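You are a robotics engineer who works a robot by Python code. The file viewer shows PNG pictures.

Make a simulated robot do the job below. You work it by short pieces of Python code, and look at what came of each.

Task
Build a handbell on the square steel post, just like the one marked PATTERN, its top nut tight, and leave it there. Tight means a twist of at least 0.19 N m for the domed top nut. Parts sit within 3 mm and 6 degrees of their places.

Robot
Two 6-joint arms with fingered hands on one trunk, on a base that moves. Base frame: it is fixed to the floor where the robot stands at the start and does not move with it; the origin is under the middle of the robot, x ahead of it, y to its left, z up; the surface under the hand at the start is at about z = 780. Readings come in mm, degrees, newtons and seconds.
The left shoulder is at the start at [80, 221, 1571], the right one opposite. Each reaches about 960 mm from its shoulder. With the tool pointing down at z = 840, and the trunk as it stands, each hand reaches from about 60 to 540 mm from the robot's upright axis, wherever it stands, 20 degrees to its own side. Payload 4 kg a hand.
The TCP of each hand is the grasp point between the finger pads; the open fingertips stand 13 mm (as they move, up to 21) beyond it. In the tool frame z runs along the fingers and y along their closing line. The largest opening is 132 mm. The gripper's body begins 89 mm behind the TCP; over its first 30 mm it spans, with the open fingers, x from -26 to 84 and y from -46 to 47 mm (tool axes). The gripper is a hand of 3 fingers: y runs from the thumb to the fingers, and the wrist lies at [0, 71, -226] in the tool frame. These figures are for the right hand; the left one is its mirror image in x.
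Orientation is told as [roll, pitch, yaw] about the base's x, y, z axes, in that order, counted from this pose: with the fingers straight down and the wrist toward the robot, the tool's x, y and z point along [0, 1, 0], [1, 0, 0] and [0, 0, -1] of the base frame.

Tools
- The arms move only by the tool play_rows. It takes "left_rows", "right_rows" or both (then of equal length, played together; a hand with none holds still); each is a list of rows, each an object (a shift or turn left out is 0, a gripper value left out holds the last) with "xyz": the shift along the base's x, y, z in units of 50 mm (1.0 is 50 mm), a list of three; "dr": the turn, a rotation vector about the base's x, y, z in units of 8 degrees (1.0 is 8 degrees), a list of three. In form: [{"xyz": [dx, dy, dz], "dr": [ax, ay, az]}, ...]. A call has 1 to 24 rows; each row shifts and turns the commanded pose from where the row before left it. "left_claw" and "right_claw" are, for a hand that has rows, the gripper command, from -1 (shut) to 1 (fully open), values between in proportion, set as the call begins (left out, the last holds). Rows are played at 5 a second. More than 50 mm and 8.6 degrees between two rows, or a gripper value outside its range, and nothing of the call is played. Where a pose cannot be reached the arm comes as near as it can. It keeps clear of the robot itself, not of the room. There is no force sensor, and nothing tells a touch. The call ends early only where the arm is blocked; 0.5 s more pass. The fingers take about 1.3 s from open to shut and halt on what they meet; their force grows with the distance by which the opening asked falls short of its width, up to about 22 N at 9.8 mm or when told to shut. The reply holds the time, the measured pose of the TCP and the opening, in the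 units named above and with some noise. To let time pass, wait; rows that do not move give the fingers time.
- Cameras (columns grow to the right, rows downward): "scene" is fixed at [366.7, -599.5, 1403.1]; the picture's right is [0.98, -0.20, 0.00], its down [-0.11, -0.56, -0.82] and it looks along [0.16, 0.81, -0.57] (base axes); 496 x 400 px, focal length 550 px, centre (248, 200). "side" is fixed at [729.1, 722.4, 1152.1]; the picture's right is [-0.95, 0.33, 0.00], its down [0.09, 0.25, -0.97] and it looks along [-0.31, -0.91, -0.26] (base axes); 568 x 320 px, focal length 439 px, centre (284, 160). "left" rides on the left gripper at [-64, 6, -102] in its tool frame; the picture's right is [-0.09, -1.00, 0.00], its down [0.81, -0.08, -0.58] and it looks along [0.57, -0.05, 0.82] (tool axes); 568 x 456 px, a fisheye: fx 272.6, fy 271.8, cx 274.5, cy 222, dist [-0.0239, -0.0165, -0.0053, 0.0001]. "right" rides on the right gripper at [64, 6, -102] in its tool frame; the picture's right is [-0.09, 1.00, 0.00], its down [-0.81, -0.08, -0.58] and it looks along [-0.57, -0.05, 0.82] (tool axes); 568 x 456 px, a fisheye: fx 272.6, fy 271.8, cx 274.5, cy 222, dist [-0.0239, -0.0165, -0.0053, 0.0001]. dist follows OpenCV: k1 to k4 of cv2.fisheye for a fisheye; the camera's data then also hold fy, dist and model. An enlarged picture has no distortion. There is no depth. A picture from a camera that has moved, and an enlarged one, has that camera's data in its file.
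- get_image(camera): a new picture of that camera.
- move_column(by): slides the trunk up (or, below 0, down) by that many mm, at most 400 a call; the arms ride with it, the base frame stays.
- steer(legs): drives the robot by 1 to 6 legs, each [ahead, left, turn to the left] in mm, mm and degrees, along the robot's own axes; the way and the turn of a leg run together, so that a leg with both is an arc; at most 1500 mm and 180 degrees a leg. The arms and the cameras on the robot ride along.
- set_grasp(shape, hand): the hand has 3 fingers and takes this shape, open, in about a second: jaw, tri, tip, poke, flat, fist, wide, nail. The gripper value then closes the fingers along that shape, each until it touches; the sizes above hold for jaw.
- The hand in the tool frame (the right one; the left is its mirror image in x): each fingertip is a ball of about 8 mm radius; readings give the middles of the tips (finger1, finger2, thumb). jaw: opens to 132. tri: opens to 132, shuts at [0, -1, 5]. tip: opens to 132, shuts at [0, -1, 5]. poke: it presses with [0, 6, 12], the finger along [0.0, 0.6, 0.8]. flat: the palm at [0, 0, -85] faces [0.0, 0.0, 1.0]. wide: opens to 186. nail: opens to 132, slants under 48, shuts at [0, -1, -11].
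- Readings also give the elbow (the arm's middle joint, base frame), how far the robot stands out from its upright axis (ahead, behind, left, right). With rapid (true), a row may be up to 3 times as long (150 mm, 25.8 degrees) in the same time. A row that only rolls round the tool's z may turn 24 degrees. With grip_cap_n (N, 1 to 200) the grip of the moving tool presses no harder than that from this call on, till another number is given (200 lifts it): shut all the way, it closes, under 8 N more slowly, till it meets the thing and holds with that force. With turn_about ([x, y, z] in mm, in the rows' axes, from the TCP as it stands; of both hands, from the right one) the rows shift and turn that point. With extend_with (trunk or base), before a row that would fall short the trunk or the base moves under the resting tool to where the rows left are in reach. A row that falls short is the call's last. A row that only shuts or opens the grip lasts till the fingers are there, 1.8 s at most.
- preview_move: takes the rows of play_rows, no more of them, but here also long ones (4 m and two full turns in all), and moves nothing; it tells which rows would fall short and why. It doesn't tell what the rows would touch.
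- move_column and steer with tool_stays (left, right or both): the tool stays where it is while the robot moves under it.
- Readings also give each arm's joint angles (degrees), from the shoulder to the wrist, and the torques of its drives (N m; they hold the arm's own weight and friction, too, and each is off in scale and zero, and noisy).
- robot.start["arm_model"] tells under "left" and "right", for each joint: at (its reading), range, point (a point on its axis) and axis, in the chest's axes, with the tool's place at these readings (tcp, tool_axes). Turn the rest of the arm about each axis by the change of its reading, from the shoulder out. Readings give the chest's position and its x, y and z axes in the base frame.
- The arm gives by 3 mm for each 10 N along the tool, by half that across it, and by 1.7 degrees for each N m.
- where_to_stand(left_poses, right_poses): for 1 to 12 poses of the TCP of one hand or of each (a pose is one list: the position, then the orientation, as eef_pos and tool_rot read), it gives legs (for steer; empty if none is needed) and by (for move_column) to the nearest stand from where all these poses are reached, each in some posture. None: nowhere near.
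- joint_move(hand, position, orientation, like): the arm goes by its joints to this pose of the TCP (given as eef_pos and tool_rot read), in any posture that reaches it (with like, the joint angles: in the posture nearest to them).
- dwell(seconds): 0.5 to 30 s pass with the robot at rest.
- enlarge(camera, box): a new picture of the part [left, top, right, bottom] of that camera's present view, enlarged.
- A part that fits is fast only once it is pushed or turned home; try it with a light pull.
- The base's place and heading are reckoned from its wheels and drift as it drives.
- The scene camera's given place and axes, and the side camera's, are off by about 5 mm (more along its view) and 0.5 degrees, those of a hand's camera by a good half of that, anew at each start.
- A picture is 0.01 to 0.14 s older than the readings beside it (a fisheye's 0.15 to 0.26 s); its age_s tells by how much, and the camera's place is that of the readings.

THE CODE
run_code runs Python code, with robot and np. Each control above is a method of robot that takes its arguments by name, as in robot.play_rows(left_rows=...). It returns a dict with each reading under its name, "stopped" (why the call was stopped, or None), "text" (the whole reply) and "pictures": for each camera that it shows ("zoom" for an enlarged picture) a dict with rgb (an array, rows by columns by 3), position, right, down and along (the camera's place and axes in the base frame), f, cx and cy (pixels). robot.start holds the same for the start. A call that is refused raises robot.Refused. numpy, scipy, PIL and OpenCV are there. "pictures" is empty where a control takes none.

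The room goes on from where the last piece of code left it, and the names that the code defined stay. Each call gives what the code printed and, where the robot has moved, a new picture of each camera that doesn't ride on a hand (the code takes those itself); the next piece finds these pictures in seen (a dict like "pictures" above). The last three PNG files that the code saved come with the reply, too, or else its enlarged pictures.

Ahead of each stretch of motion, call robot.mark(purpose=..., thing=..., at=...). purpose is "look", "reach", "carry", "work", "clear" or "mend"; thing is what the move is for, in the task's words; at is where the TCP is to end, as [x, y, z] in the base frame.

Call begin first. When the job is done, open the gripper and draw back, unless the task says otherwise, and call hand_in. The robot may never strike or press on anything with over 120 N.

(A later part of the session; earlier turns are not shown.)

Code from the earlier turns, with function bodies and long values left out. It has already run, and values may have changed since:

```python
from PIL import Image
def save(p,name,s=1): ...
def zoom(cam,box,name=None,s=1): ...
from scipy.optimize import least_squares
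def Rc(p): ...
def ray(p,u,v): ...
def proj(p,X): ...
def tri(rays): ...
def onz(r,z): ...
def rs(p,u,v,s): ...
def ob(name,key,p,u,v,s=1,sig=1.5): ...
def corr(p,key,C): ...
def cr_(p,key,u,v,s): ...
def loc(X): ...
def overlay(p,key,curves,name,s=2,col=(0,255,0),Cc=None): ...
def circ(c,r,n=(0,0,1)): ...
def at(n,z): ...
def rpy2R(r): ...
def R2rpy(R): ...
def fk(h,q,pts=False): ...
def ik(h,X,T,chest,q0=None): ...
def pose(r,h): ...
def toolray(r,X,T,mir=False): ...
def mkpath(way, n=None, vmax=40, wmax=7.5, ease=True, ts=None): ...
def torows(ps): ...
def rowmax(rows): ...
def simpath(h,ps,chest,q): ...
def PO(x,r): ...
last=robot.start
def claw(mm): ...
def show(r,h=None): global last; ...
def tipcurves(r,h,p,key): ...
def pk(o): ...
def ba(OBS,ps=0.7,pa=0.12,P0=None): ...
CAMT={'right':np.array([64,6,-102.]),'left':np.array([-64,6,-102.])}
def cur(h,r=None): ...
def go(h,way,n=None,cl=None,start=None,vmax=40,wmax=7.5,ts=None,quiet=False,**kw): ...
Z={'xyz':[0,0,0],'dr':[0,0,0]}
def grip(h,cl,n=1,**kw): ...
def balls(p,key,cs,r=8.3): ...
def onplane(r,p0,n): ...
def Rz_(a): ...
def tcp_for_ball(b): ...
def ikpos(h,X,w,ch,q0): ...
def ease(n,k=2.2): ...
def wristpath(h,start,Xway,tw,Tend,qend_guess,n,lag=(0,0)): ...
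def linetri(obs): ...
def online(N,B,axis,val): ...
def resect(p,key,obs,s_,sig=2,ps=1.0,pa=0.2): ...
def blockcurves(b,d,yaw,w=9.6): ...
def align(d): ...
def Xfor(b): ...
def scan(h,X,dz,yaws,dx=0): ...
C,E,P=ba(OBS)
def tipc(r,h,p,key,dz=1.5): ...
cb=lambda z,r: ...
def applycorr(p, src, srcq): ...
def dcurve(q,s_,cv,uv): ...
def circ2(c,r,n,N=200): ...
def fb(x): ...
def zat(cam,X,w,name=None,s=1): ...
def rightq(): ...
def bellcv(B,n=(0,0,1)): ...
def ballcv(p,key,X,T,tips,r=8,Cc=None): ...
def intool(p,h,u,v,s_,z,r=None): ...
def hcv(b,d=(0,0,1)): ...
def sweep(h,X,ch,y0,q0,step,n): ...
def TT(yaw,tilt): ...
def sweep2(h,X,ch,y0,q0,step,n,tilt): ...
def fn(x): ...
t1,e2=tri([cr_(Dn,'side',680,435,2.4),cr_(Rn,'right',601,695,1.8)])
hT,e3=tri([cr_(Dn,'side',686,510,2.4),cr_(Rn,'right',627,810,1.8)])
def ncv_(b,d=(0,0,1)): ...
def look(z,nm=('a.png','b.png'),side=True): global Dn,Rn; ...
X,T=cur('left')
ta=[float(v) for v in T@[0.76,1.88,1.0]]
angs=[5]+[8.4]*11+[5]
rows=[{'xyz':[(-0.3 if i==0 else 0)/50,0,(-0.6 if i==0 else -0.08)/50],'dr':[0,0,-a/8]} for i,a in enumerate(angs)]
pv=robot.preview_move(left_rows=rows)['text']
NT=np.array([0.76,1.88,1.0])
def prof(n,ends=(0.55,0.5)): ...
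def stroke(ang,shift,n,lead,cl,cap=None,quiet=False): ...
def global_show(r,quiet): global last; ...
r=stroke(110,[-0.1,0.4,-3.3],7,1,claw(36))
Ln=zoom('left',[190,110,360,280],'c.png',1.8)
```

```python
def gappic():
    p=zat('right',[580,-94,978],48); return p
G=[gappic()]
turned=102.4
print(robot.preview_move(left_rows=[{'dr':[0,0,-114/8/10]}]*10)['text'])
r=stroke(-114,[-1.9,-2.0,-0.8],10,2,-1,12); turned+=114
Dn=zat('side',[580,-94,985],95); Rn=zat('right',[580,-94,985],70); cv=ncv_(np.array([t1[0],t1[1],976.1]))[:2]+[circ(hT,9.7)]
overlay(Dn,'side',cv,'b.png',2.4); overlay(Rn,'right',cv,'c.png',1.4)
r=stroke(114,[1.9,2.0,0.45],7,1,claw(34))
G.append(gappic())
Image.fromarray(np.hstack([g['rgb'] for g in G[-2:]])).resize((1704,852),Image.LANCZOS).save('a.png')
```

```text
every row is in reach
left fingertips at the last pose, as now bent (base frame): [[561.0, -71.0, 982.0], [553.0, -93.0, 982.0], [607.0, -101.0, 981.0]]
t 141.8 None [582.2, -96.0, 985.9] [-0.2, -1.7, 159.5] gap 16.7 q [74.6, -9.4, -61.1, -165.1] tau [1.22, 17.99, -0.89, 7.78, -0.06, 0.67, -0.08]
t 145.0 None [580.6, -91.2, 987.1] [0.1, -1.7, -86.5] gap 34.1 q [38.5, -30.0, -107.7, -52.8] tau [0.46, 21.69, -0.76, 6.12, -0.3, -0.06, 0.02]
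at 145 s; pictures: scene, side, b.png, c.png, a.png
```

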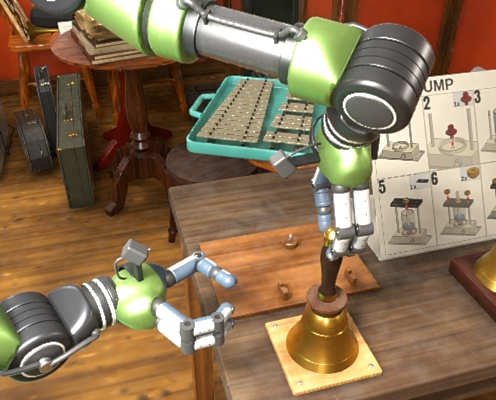

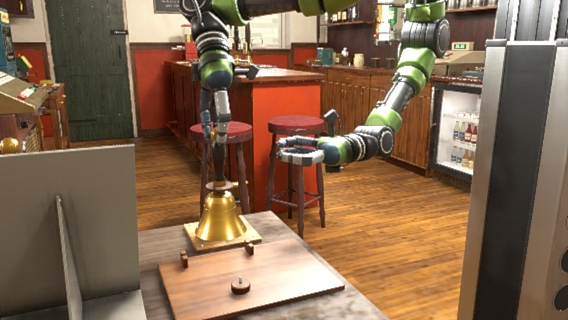

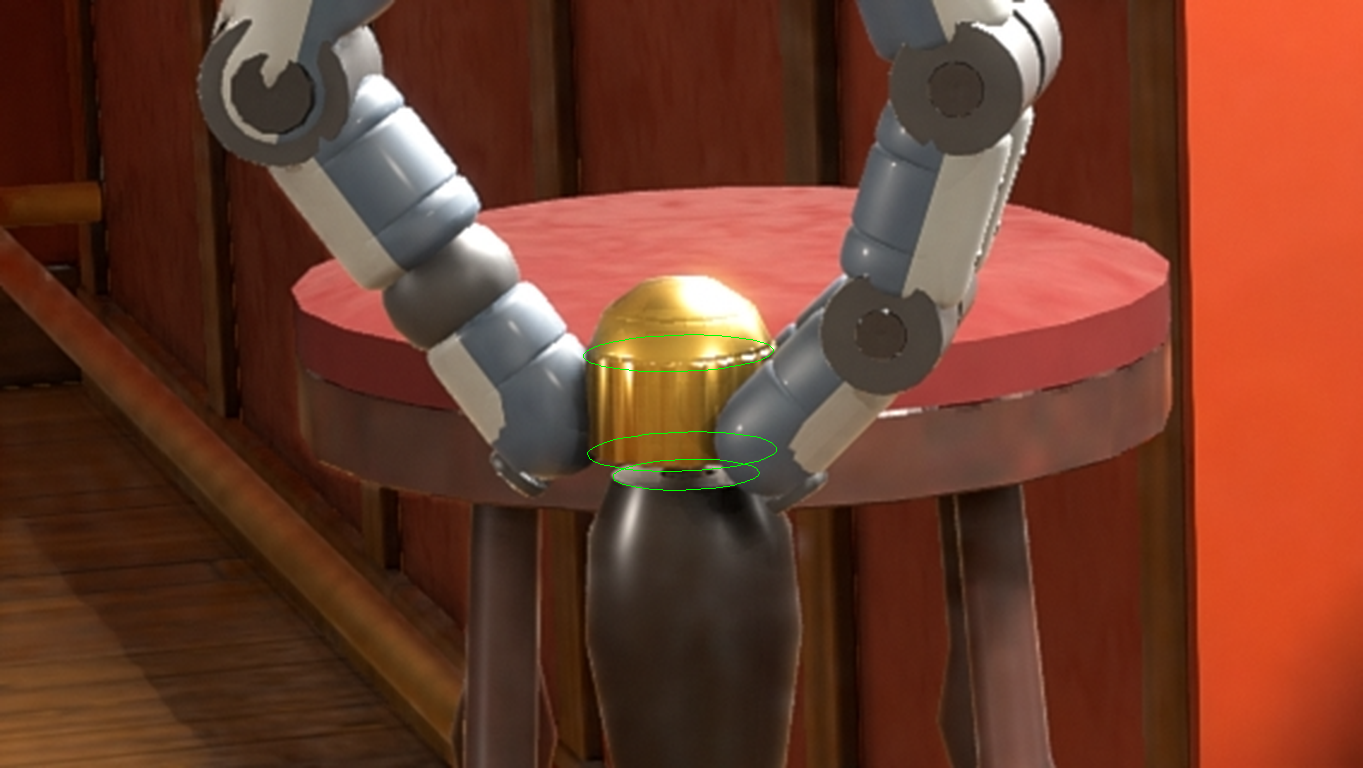

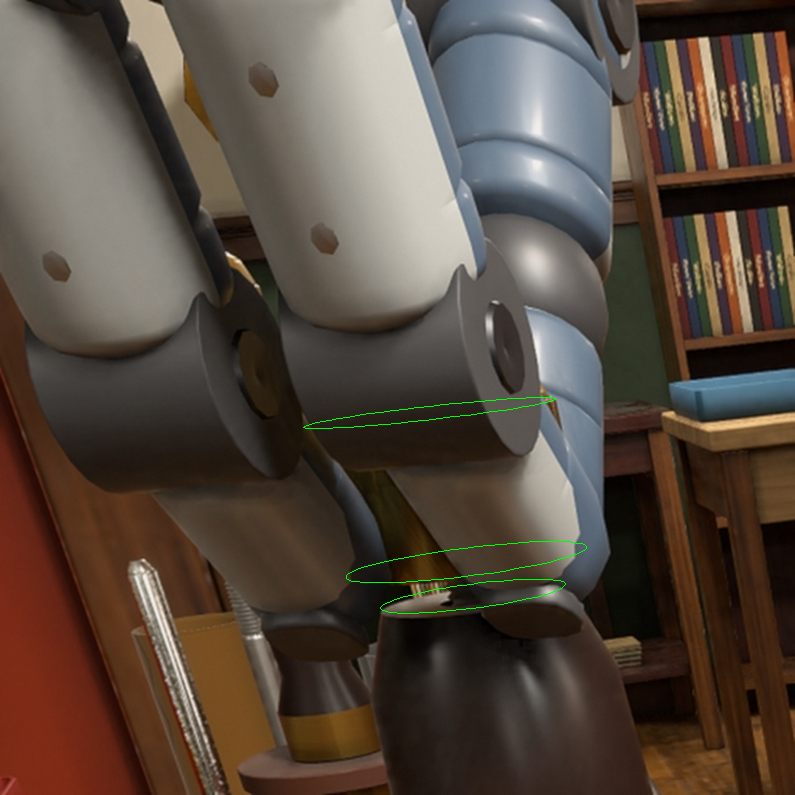

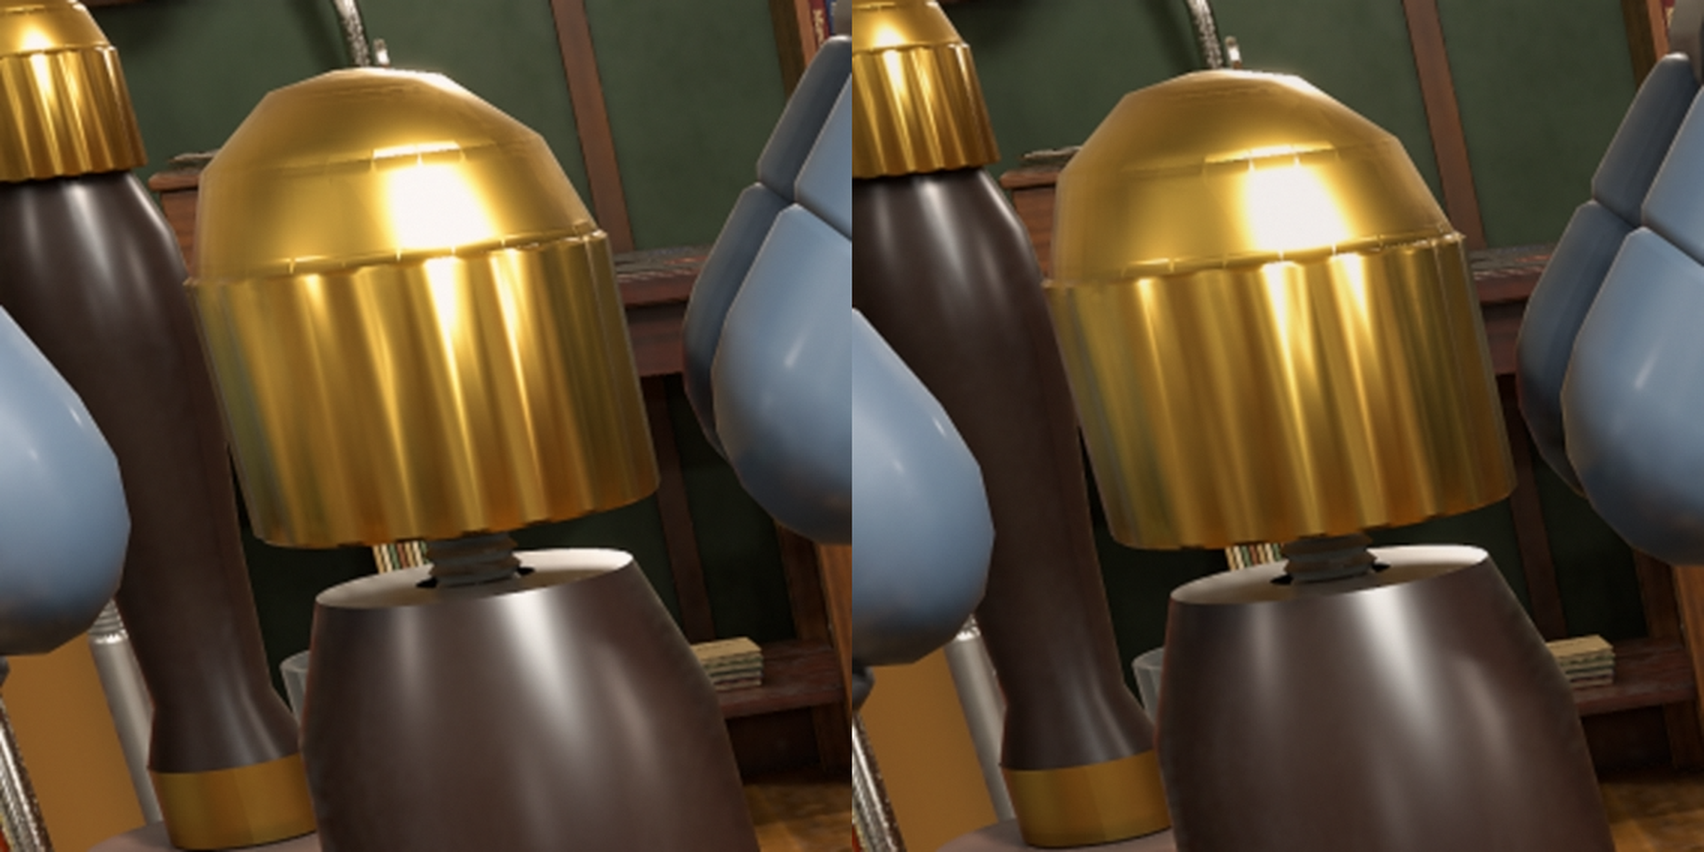

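```python
def gapm(p):
    im=p['rgb'].astype(float); q=corr(p,'right',C)
    gold=(im[...,0]-im[...,2])>45
    out=[]
    # dome top against the dark green wall, and the handle's lit top edge at its right
    col=im[:,222:240].mean(1); g=col[:,0]; y1=[y for y in range(20,200) if g[y]>130][0]; y1=y1-(g[y1]-130)/(g[y1]-g[y1-1])
    col=im[:,385:400].mean(1); b=col[:,2]; ys=[y for y in range(340,400) if b[y]>70]
    y2=ys[0]-(b[ys[0]]-70)/(b[ys[0]]-b[ys[0]-1]) if ys else np.nan
    return round(y1,1),round(y2,1)
print([gapm(g) for g in G])
print(robot.preview_move(left_rows=[{'dr':[0,0,-116.5/8/5]}]*5+[{'dr':[0,0,126/8/6]}]*6)['text'])
def cycle(a,b,dz=0.0):
    global turned
    r=stroke(-a,[-1.9,-2.0,-0.35],10,1,-1,12); turned+=a
    if r['stopped']: return False
    r=stroke(b,[1.9,2.0,0.35+dz],8,1,claw(34))
    G.append(gappic()); print('turned',turned,gapm(G[-1]))
    return not r['stopped']
ok=cycle(116.5,126)
Image.fromarray(np.hstack([g['rgb'] for g in G[-2:]])).resize((1704,852),Image.LANCZOS).save('a.png'); Ln=zoom('left',[190,110,360,280],'c.png',1.8)
```

```text
[(np.float64(45.5), np.float64(364.7)), (np.float64(47.5), np.float64(362.4))]
every row is in reach
left fingertips at the last pose, as now bent (base frame): [[576.0, -119.0, 981.0], [599.0, -113.0, 982.0], [576.0, -66.0, 981.0]]
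t 148.4 None [582.4, -95.5, 986.2] [-0.3, -1.6, 157.1] gap 17.3 q [74.7, -7.7, -60.5, -168.1] tau [0.95, 17.67, -0.67, 8.58, -0.16, 0.79, -0.09]
t 151.6 None [581.6, -91.2, 986.0] [0.3, -1.5, -77.0] gap 34.5 q [32.8, -25.8, -109.4, -43.1] tau [1.14, 21.99, 0.14, 6.34, -0.14, -0.15, -0.03]
turned 332.9 (np.float64(50.2), np.float64(361.3))
at 152 s; pictures: scene, side, a.png, c.png
```

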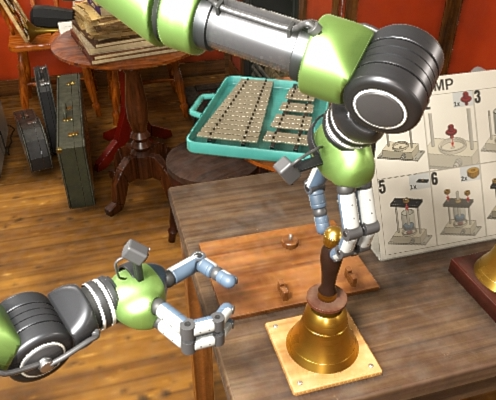

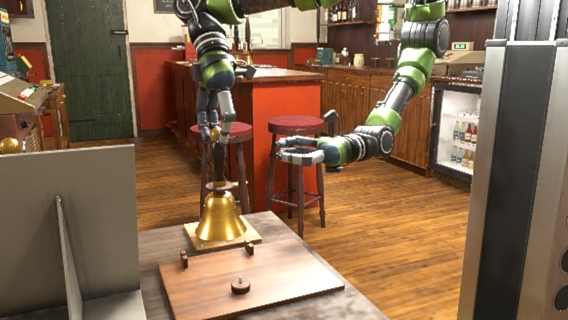

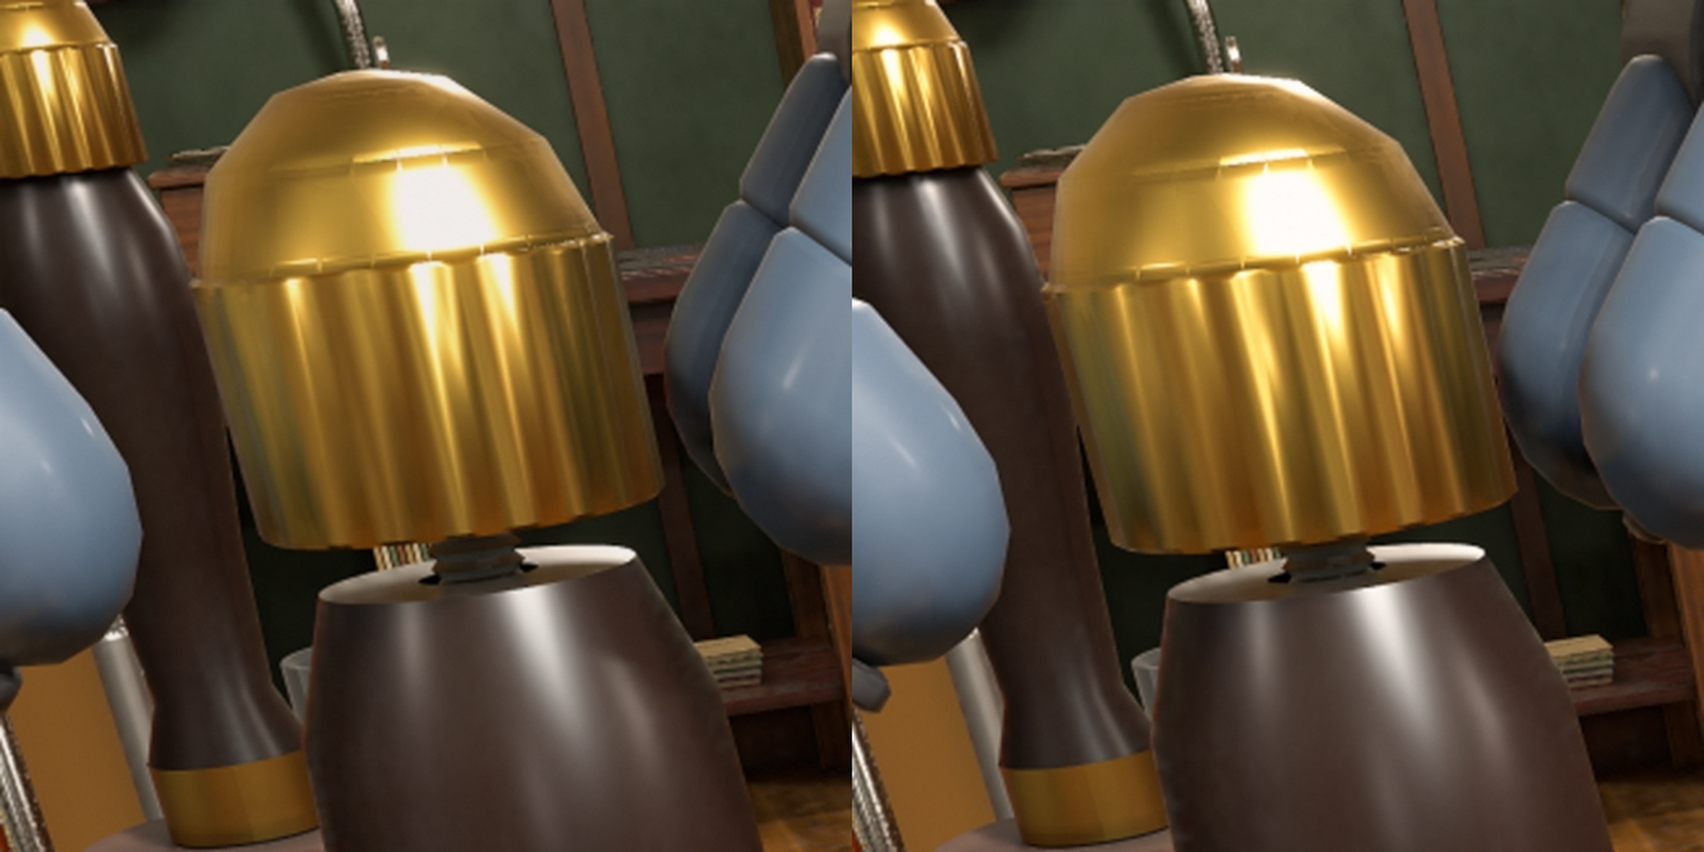

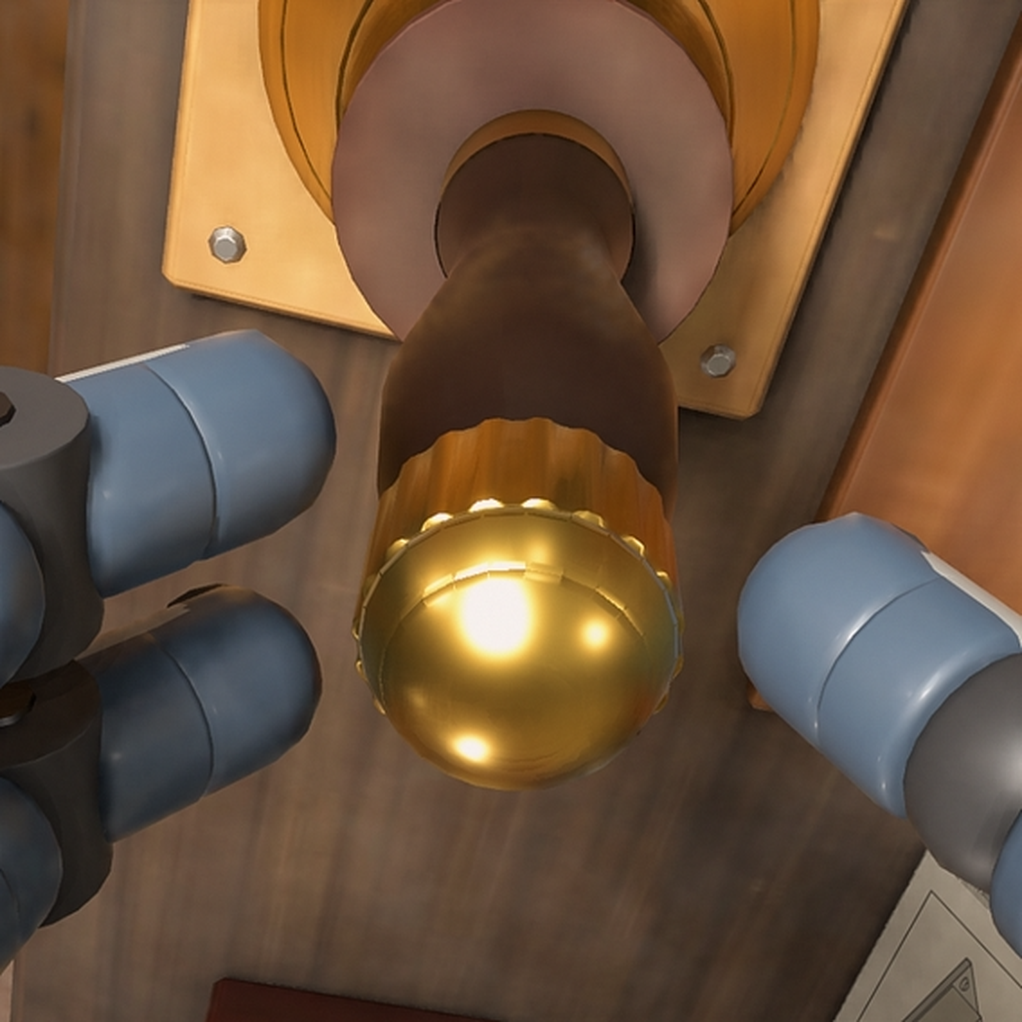

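```python
for k in range(6):
    ok=cycle(126,126,dz=-0.1)
    a,b=gapm(G[-1]); a0,b0=gapm(G[-2])
    if not ok: break
    if np.isfinite(b) and np.isfinite(b0) and ((b0-a0)-(b-a))<1.5: print('no advance'); break
Image.fromarray(np.hstack([g['rgb'] for g in G[-2:]])).resize((1704,852),Image.LANCZOS).save('a.png'); Ln=zoom('left',[190,110,360,280],'c.png',1.8)
```

```text
t 155.0 None [583.0, -94.5, 985.4] [0.1, -1.7, 157.2] gap 14.5 q [74.7, -7.3, -60.5, -168.2] tau [1.01, 16.73, -0.52, 7.81, -0.19, 0.66, -0.17]
t 158.3 None [580.7, -90.5, 986.1] [-0.1, -1.6, -76.9] gap 33.6 q [32.8, -25.5, -109.6, -43.3] tau [0.76, 21.73, -0.19, 5.82, -0.34, -0.31, -0.02]
turned 458.9 (np.float64(54.4), np.float64(359.8))
t 161.9 None [583.7, -94.7, 984.6] [-0.2, -1.7, 157.0] gap 14.6 q [74.7, -7.5, -60.5, -168.4] tau [0.35, 17.29, -0.42, 8.49, -0.19, 0.64, -0.12]
t 165.1 None [581.9, -89.9, 986.8] [-0.1, -1.3, -76.8] gap 32.9 q [31.8, -25.6, -109.3, -43.1] tau [1.0, 22.4, -0.75, 5.42, -0.22, -0.26, -0.04]
turned 584.9 (np.float64(59.7), np.float64(361.5))
t 169.0 None [583.0, -94.4, 985.3] [0.1, -1.6, 157.0] gap 14.7 q [74.8, -7.1, -60.4, -168.5] tau [0.75, 17.76, -0.47, 7.88, -0.25, 0.56, -0.07]
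t 172.2 None [581.5, -89.7, 986.1] [0.0, -1.6, -77.0] gap 34.7 q [33.0, -25.7, -109.6, -43.4] tau [1.24, 21.65, -0.82, 5.81, -0.21, -0.32, 0.06]
turned 710.9 (np.float64(63.9), np.float64(359.8))
t 175.7 None [584.1, -93.0, 985.7] [0.0, -1.8, 157.3] gap 16.9 q [74.8, -7.4, -60.7, -168.2] tau [1.5, 17.86, -0.16, 8.04, -0.35, 0.46, -0.33]
t 178.9 None [582.3, -88.0, 985.1] [-0.2, -1.6, -77.0] gap 34.5 q [32.9, -25.7, -109.5, -43.7] tau [0.51, 22.91, -0.32, 6.15, -0.14, -0.3, 0.0]
turned 836.9 (np.float64(68.9), nan)
t 182.6 None [583.5, -93.4, 986.0] [0.1, -1.6, 156.9] gap 15.1 q [74.8, -7.1, -60.4, -168.6] tau [1.2, 17.5, -0.69, 7.7, -0.34, 0.76, -0.17]
t 185.8 None [582.3, -89.0, 985.5] [-0.2, -1.4, -76.7] gap 34.5 q [32.2, -25.5, -109.5, -43.2] tau [0.76, 21.57, -0.66, 5.39, -0.2, -0.3, 0.03]
turned 962.9 (np.float64(74.3), nan)
t 189.3 None [584.3, -93.8, 985.6] [0.0, -1.5, 157.0] gap 18.5 q [75.0, -7.0, -60.3, -168.7] tau [1.43, 17.63, -1.32, 7.76, -0.38, 0.66, -0.14]
t 192.5 None [583.1, -88.9, 985.8] [-0.1, -1.9, -76.9] gap 32.7 q [33.4, -25.5, -109.6, -43.6] tau [0.79, 22.76, -0.98, 6.03, -0.22, -0.34, 0.02]
turned 1088.9 (np.float64(77.7), nan)
at 192 s; pictures: scene, side, a.png, c.png
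```

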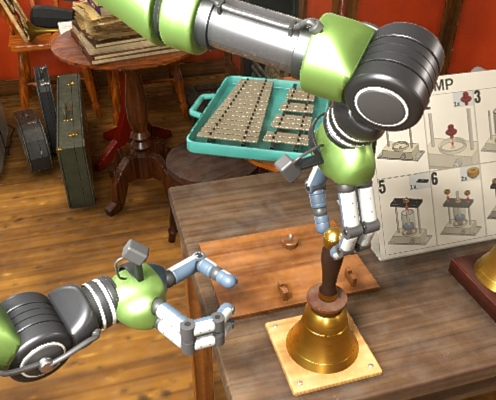

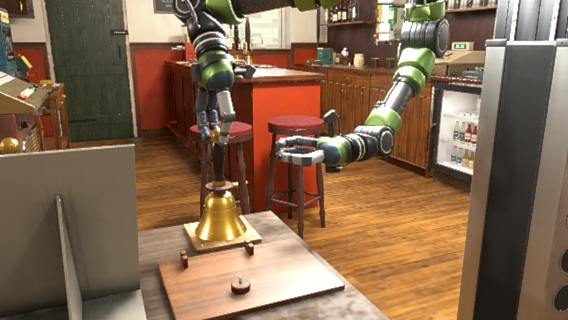

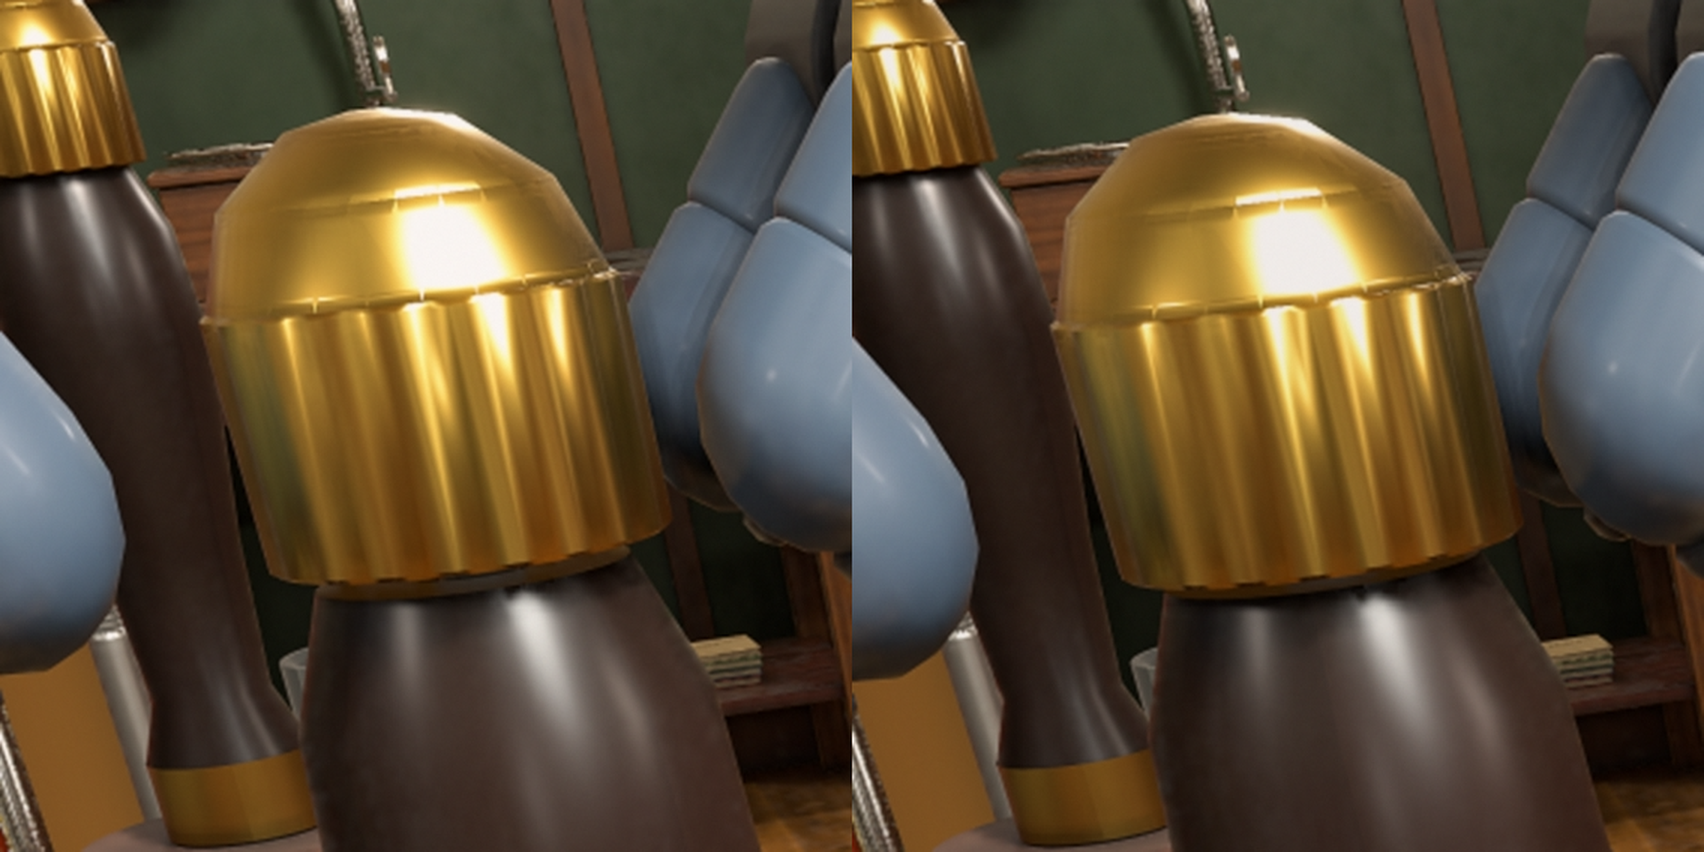

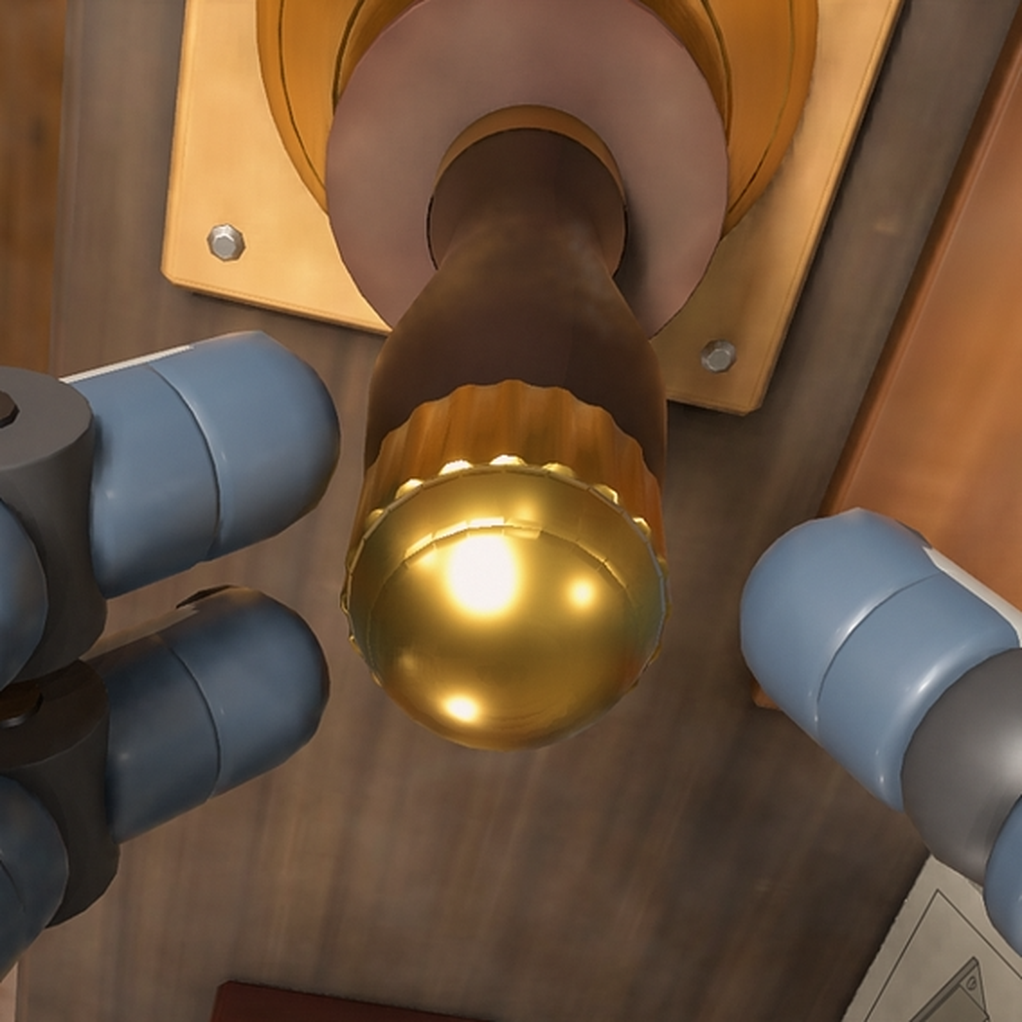

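```python
def fitnut(Ln,top,z0,wz=3):
    X,T=pose(last,'left'); Xc=np.array(Ln['position'])-T@CAMT['left']; Lq=corr(Ln,'left',C)
    def fn(x):
        return np.r_[dcurve(Lq,1.8,circ2(Xc+T@x,12.55,[0,0,1]),np.array(top,float)),(x[2]-z0)*wz]
    s_=least_squares(fn,[0,1.5,z0]); return s_.x.round(2),s_.fun.round(1)
print(fitnut(Ln,[(341,604),(347,555),(374,513),(410,481),(456,461),(507,455),(559,464),(607,485),(644,521),(665,565),(671,608),(352,645)],-1.5))
print(cur('left')[0])
Dn=zat('side',[580,-94,985],95); X,T=cur('left'); tips=np.array(last['left_fingertips'])
overlay(Dn,'side',ncv_(np.array([t1[0],t1[1],973.7]))[:2]+ballcv(Dn,'side',X,T,tips),'b.png',2.4)
```

```text
(array([-2.28,  2.95, -2.72]), array([-1.8, -1.2,  1.8,  0.6, -0.2, -0.4,  0.3, -1.5, -0.7,  0.1, -1.7, -1.9, -3.7]))
[582.18 -89.45 984.87]
at 192 s; pictures: b.png
```

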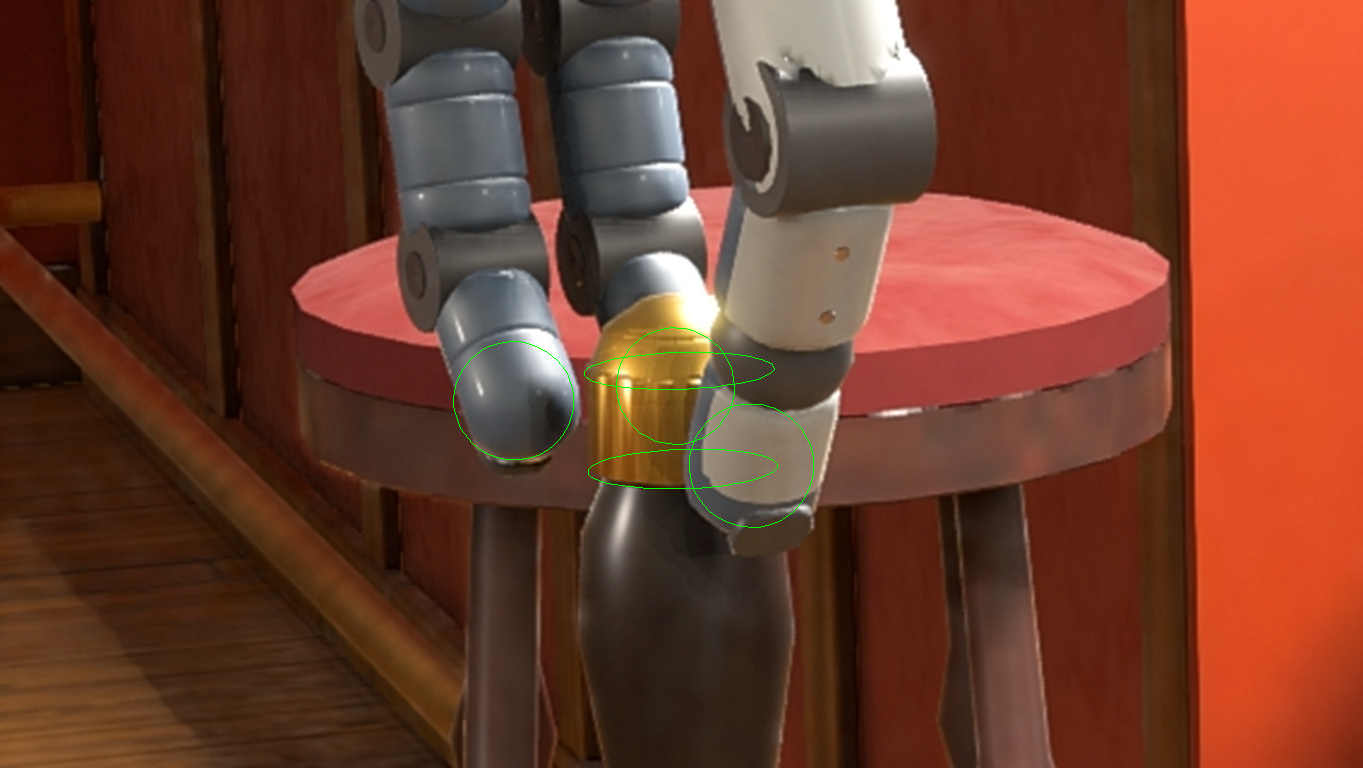

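```python
def stroke2(pre,ang,shift,n,cl,cap=None,lead=1):
    X,T=pose(last,'left'); ta=[float(v) for v in T@NT]
    rows=[{'xyz':[float(v)/50 for v in pre]}]+[Z]*(lead-1)+[{'xyz':[float(v) for v in np.array(shift)*w/50],'dr':[0,0,float(ang*w/8)]} for w in prof(n)]
    kw={'grip_cap_n':cap} if cap else {}
    r=robot.play_rows(left_rows=rows,left_claw=cl,turn_about=ta,rapid=True,**kw); global_show(r,False); return r
r=stroke2([-1.6,-1.5,0],-126,[-1.9,-2.0,-0.35],10,-1,12,lead=2); turned+=126
Ln=zoom('left',[190,110,360,280],'b.png',1.8)
r=stroke(126,[1.8,1.8,0.3],8,1,claw(34))
G.append(gappic()); print(turned,gapm(G[-1]))
Image.fromarray(np.hstack([g['rgb'] for g in G[-2:]])).resize((1704,852),Image.LANCZOS).save('a.png'); Ln=zoom('left',[190,110,360,280],'c.png',1.8)
```

```text
t 195.5 None [582.4, -95.8, 985.0] [-0.2, -1.9, 157.0] gap 14.6 q [74.7, -7.4, -60.8, -168.4] tau [1.28, 16.55, 0.29, 8.5, -0.05, 0.61, -0.19]
t 199.0 None [581.6, -90.4, 985.0] [-0.2, -1.4, -77.1] gap 34.2 q [32.5, -25.7, -109.5, -43.5] tau [0.6, 22.29, -0.23, 6.23, -0.28, -0.31, 0.0]
1214.9 (np.float64(88.8), nan)
at 199 s; pictures: scene, side, b.png, a.png, c.png
```

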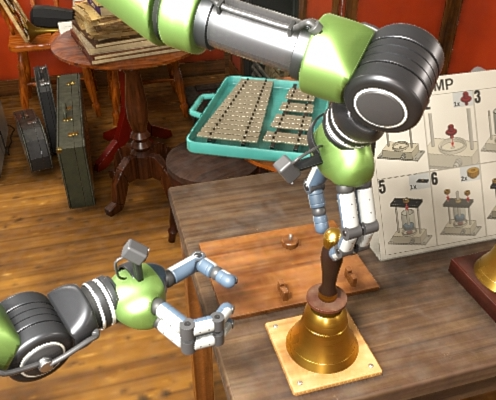

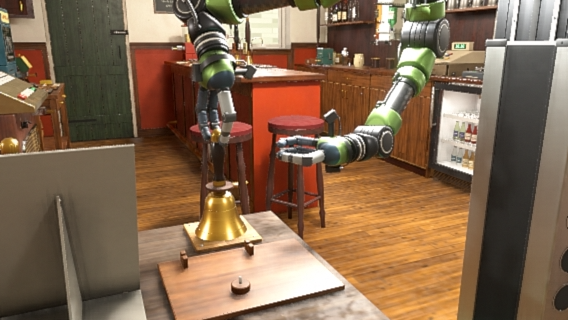

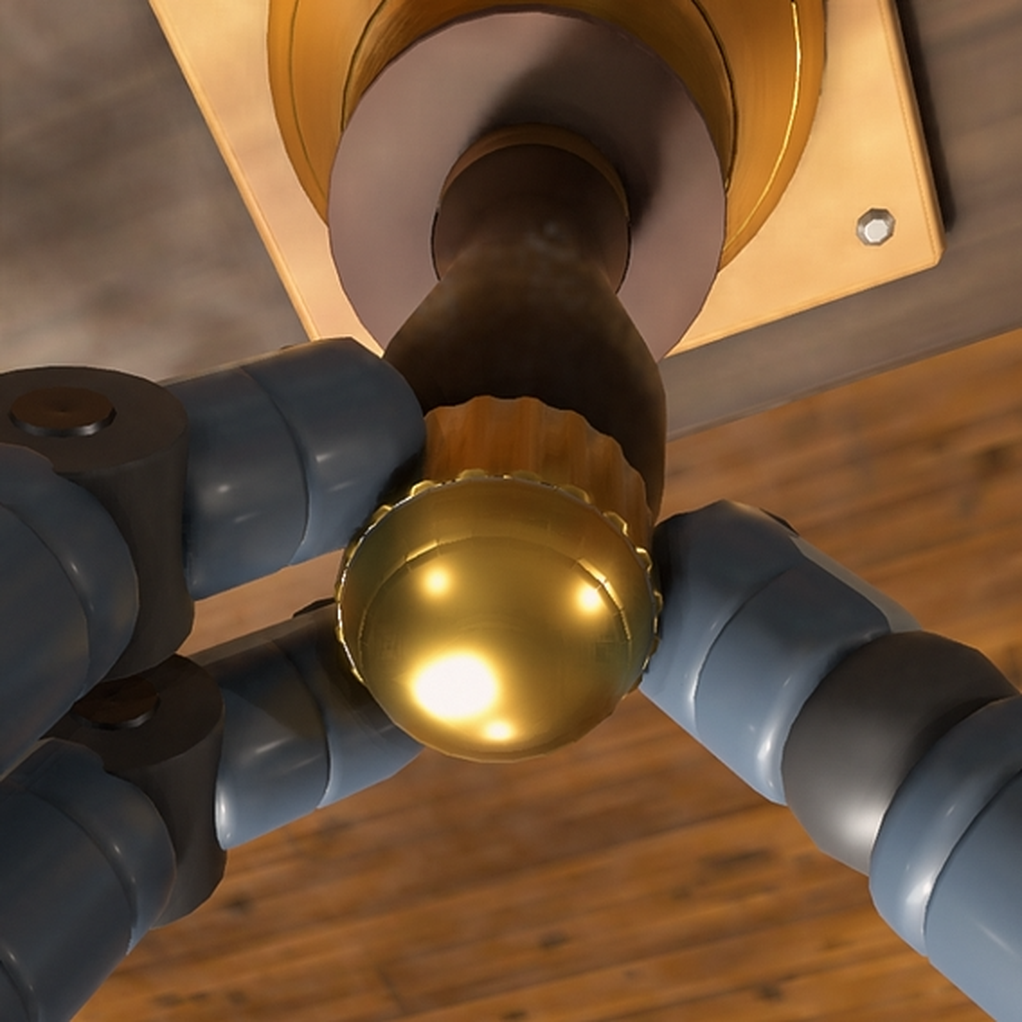

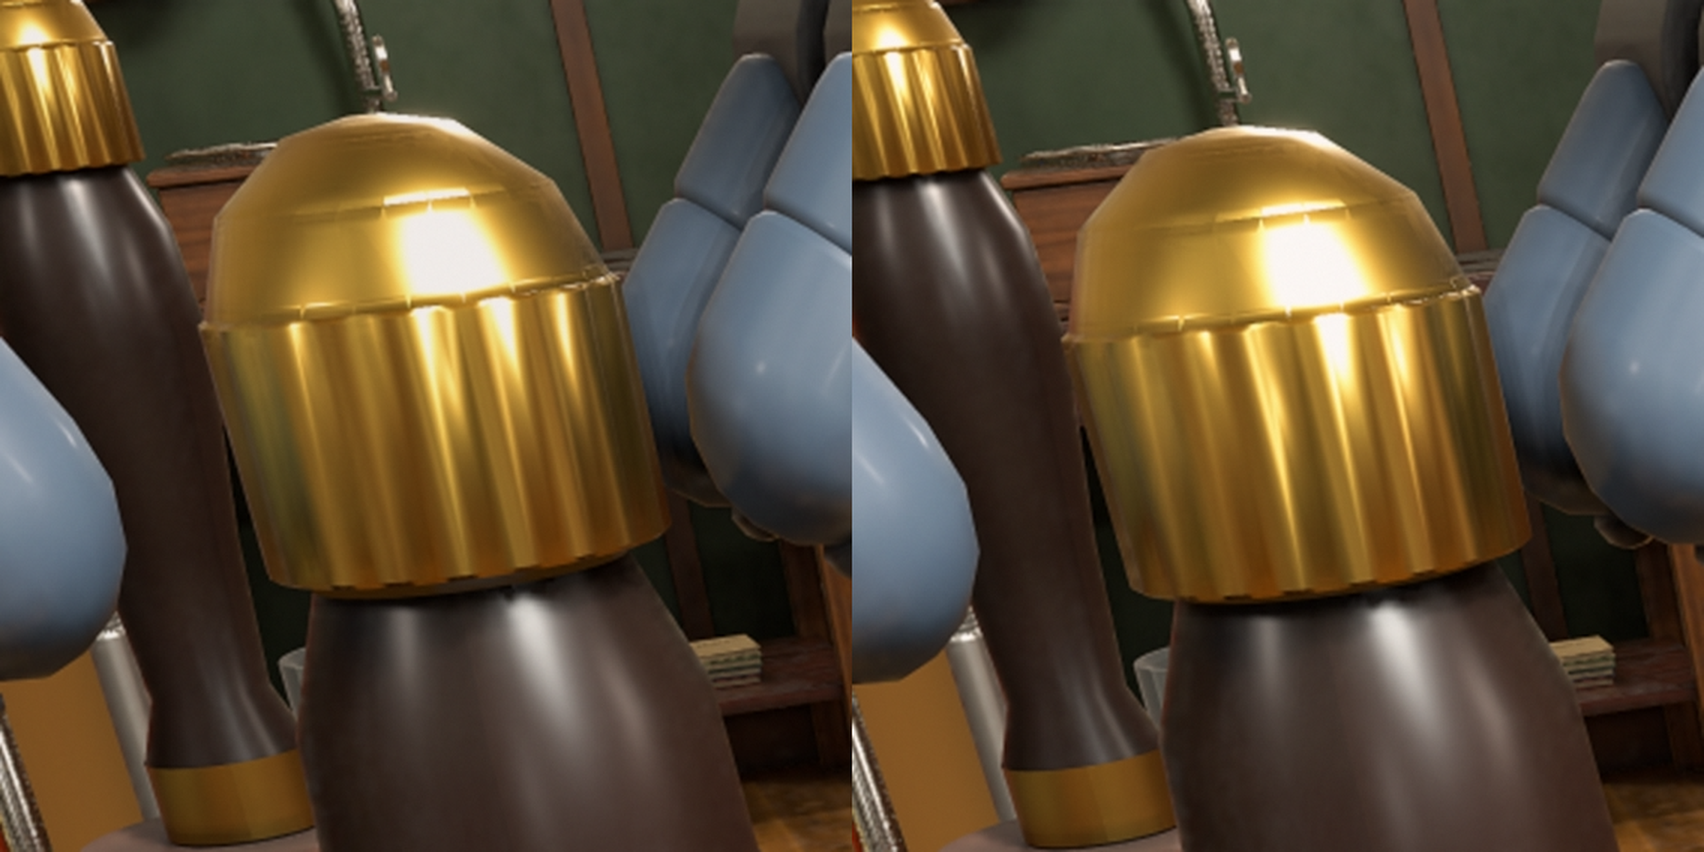

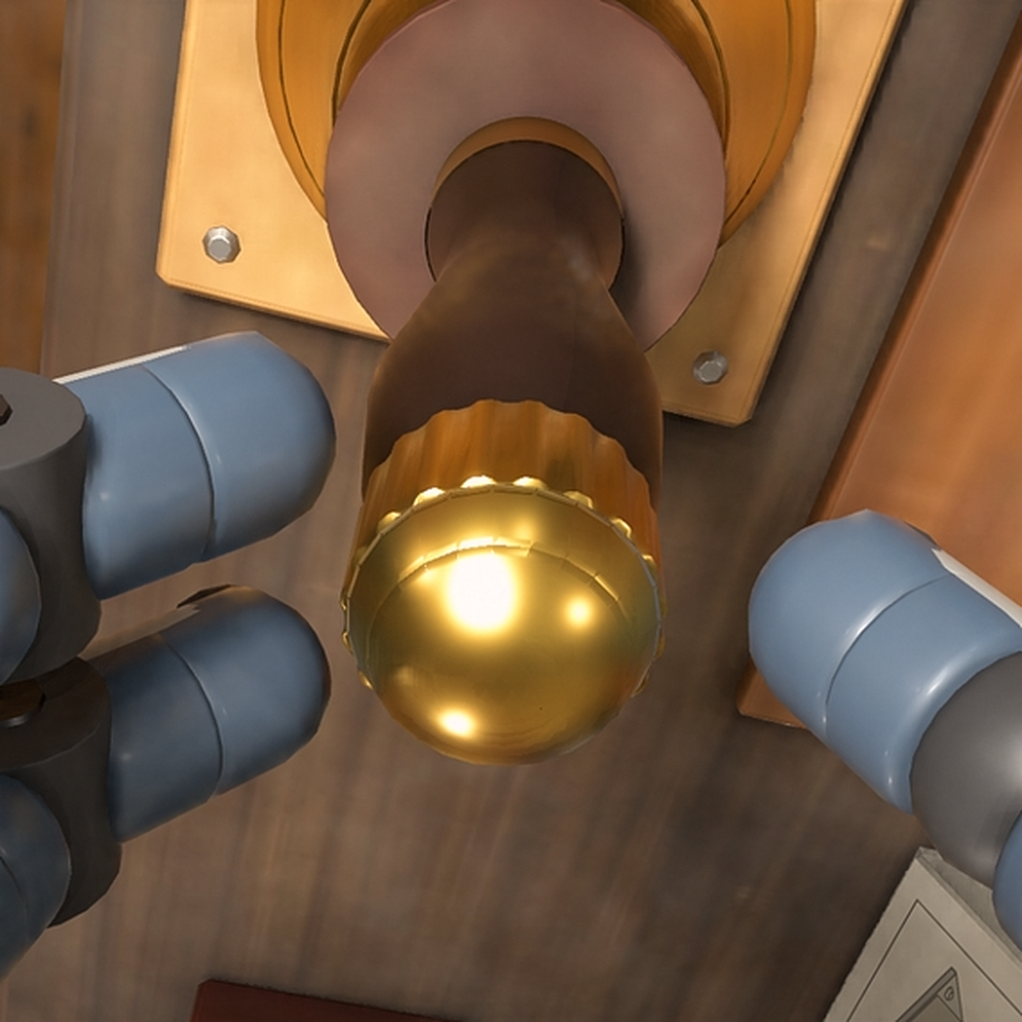

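```python
def lp(): return zoom('left',[225,165,325,265])
r=stroke2([0,-0.8,0],-84,[-1.8,-1.1,-0.25],8,-1,200,lead=2); turned+=84
LA=lp(); print(last['left_fingertips'])
save(LA,'a.png',1.6); Dn=zat('side',[580,-94,975],95,'b.png',2.4)
```

```text
t 202.9 None [582.0, -92.8, 985.8] [-0.1, -1.7, -161.1] gap 15.3 q [68.3, -32.4, -74.8, -121.0] tau [-0.17, 19.08, -0.4, 9.06, -0.78, 0.32, -0.11]
[[-11.7, 16.8, 5.0], [11.1, 12.7, 5.0], [-0.2, -15.6, 2.1]]
at 203 s; pictures: scene, side, a.png, b.png
```

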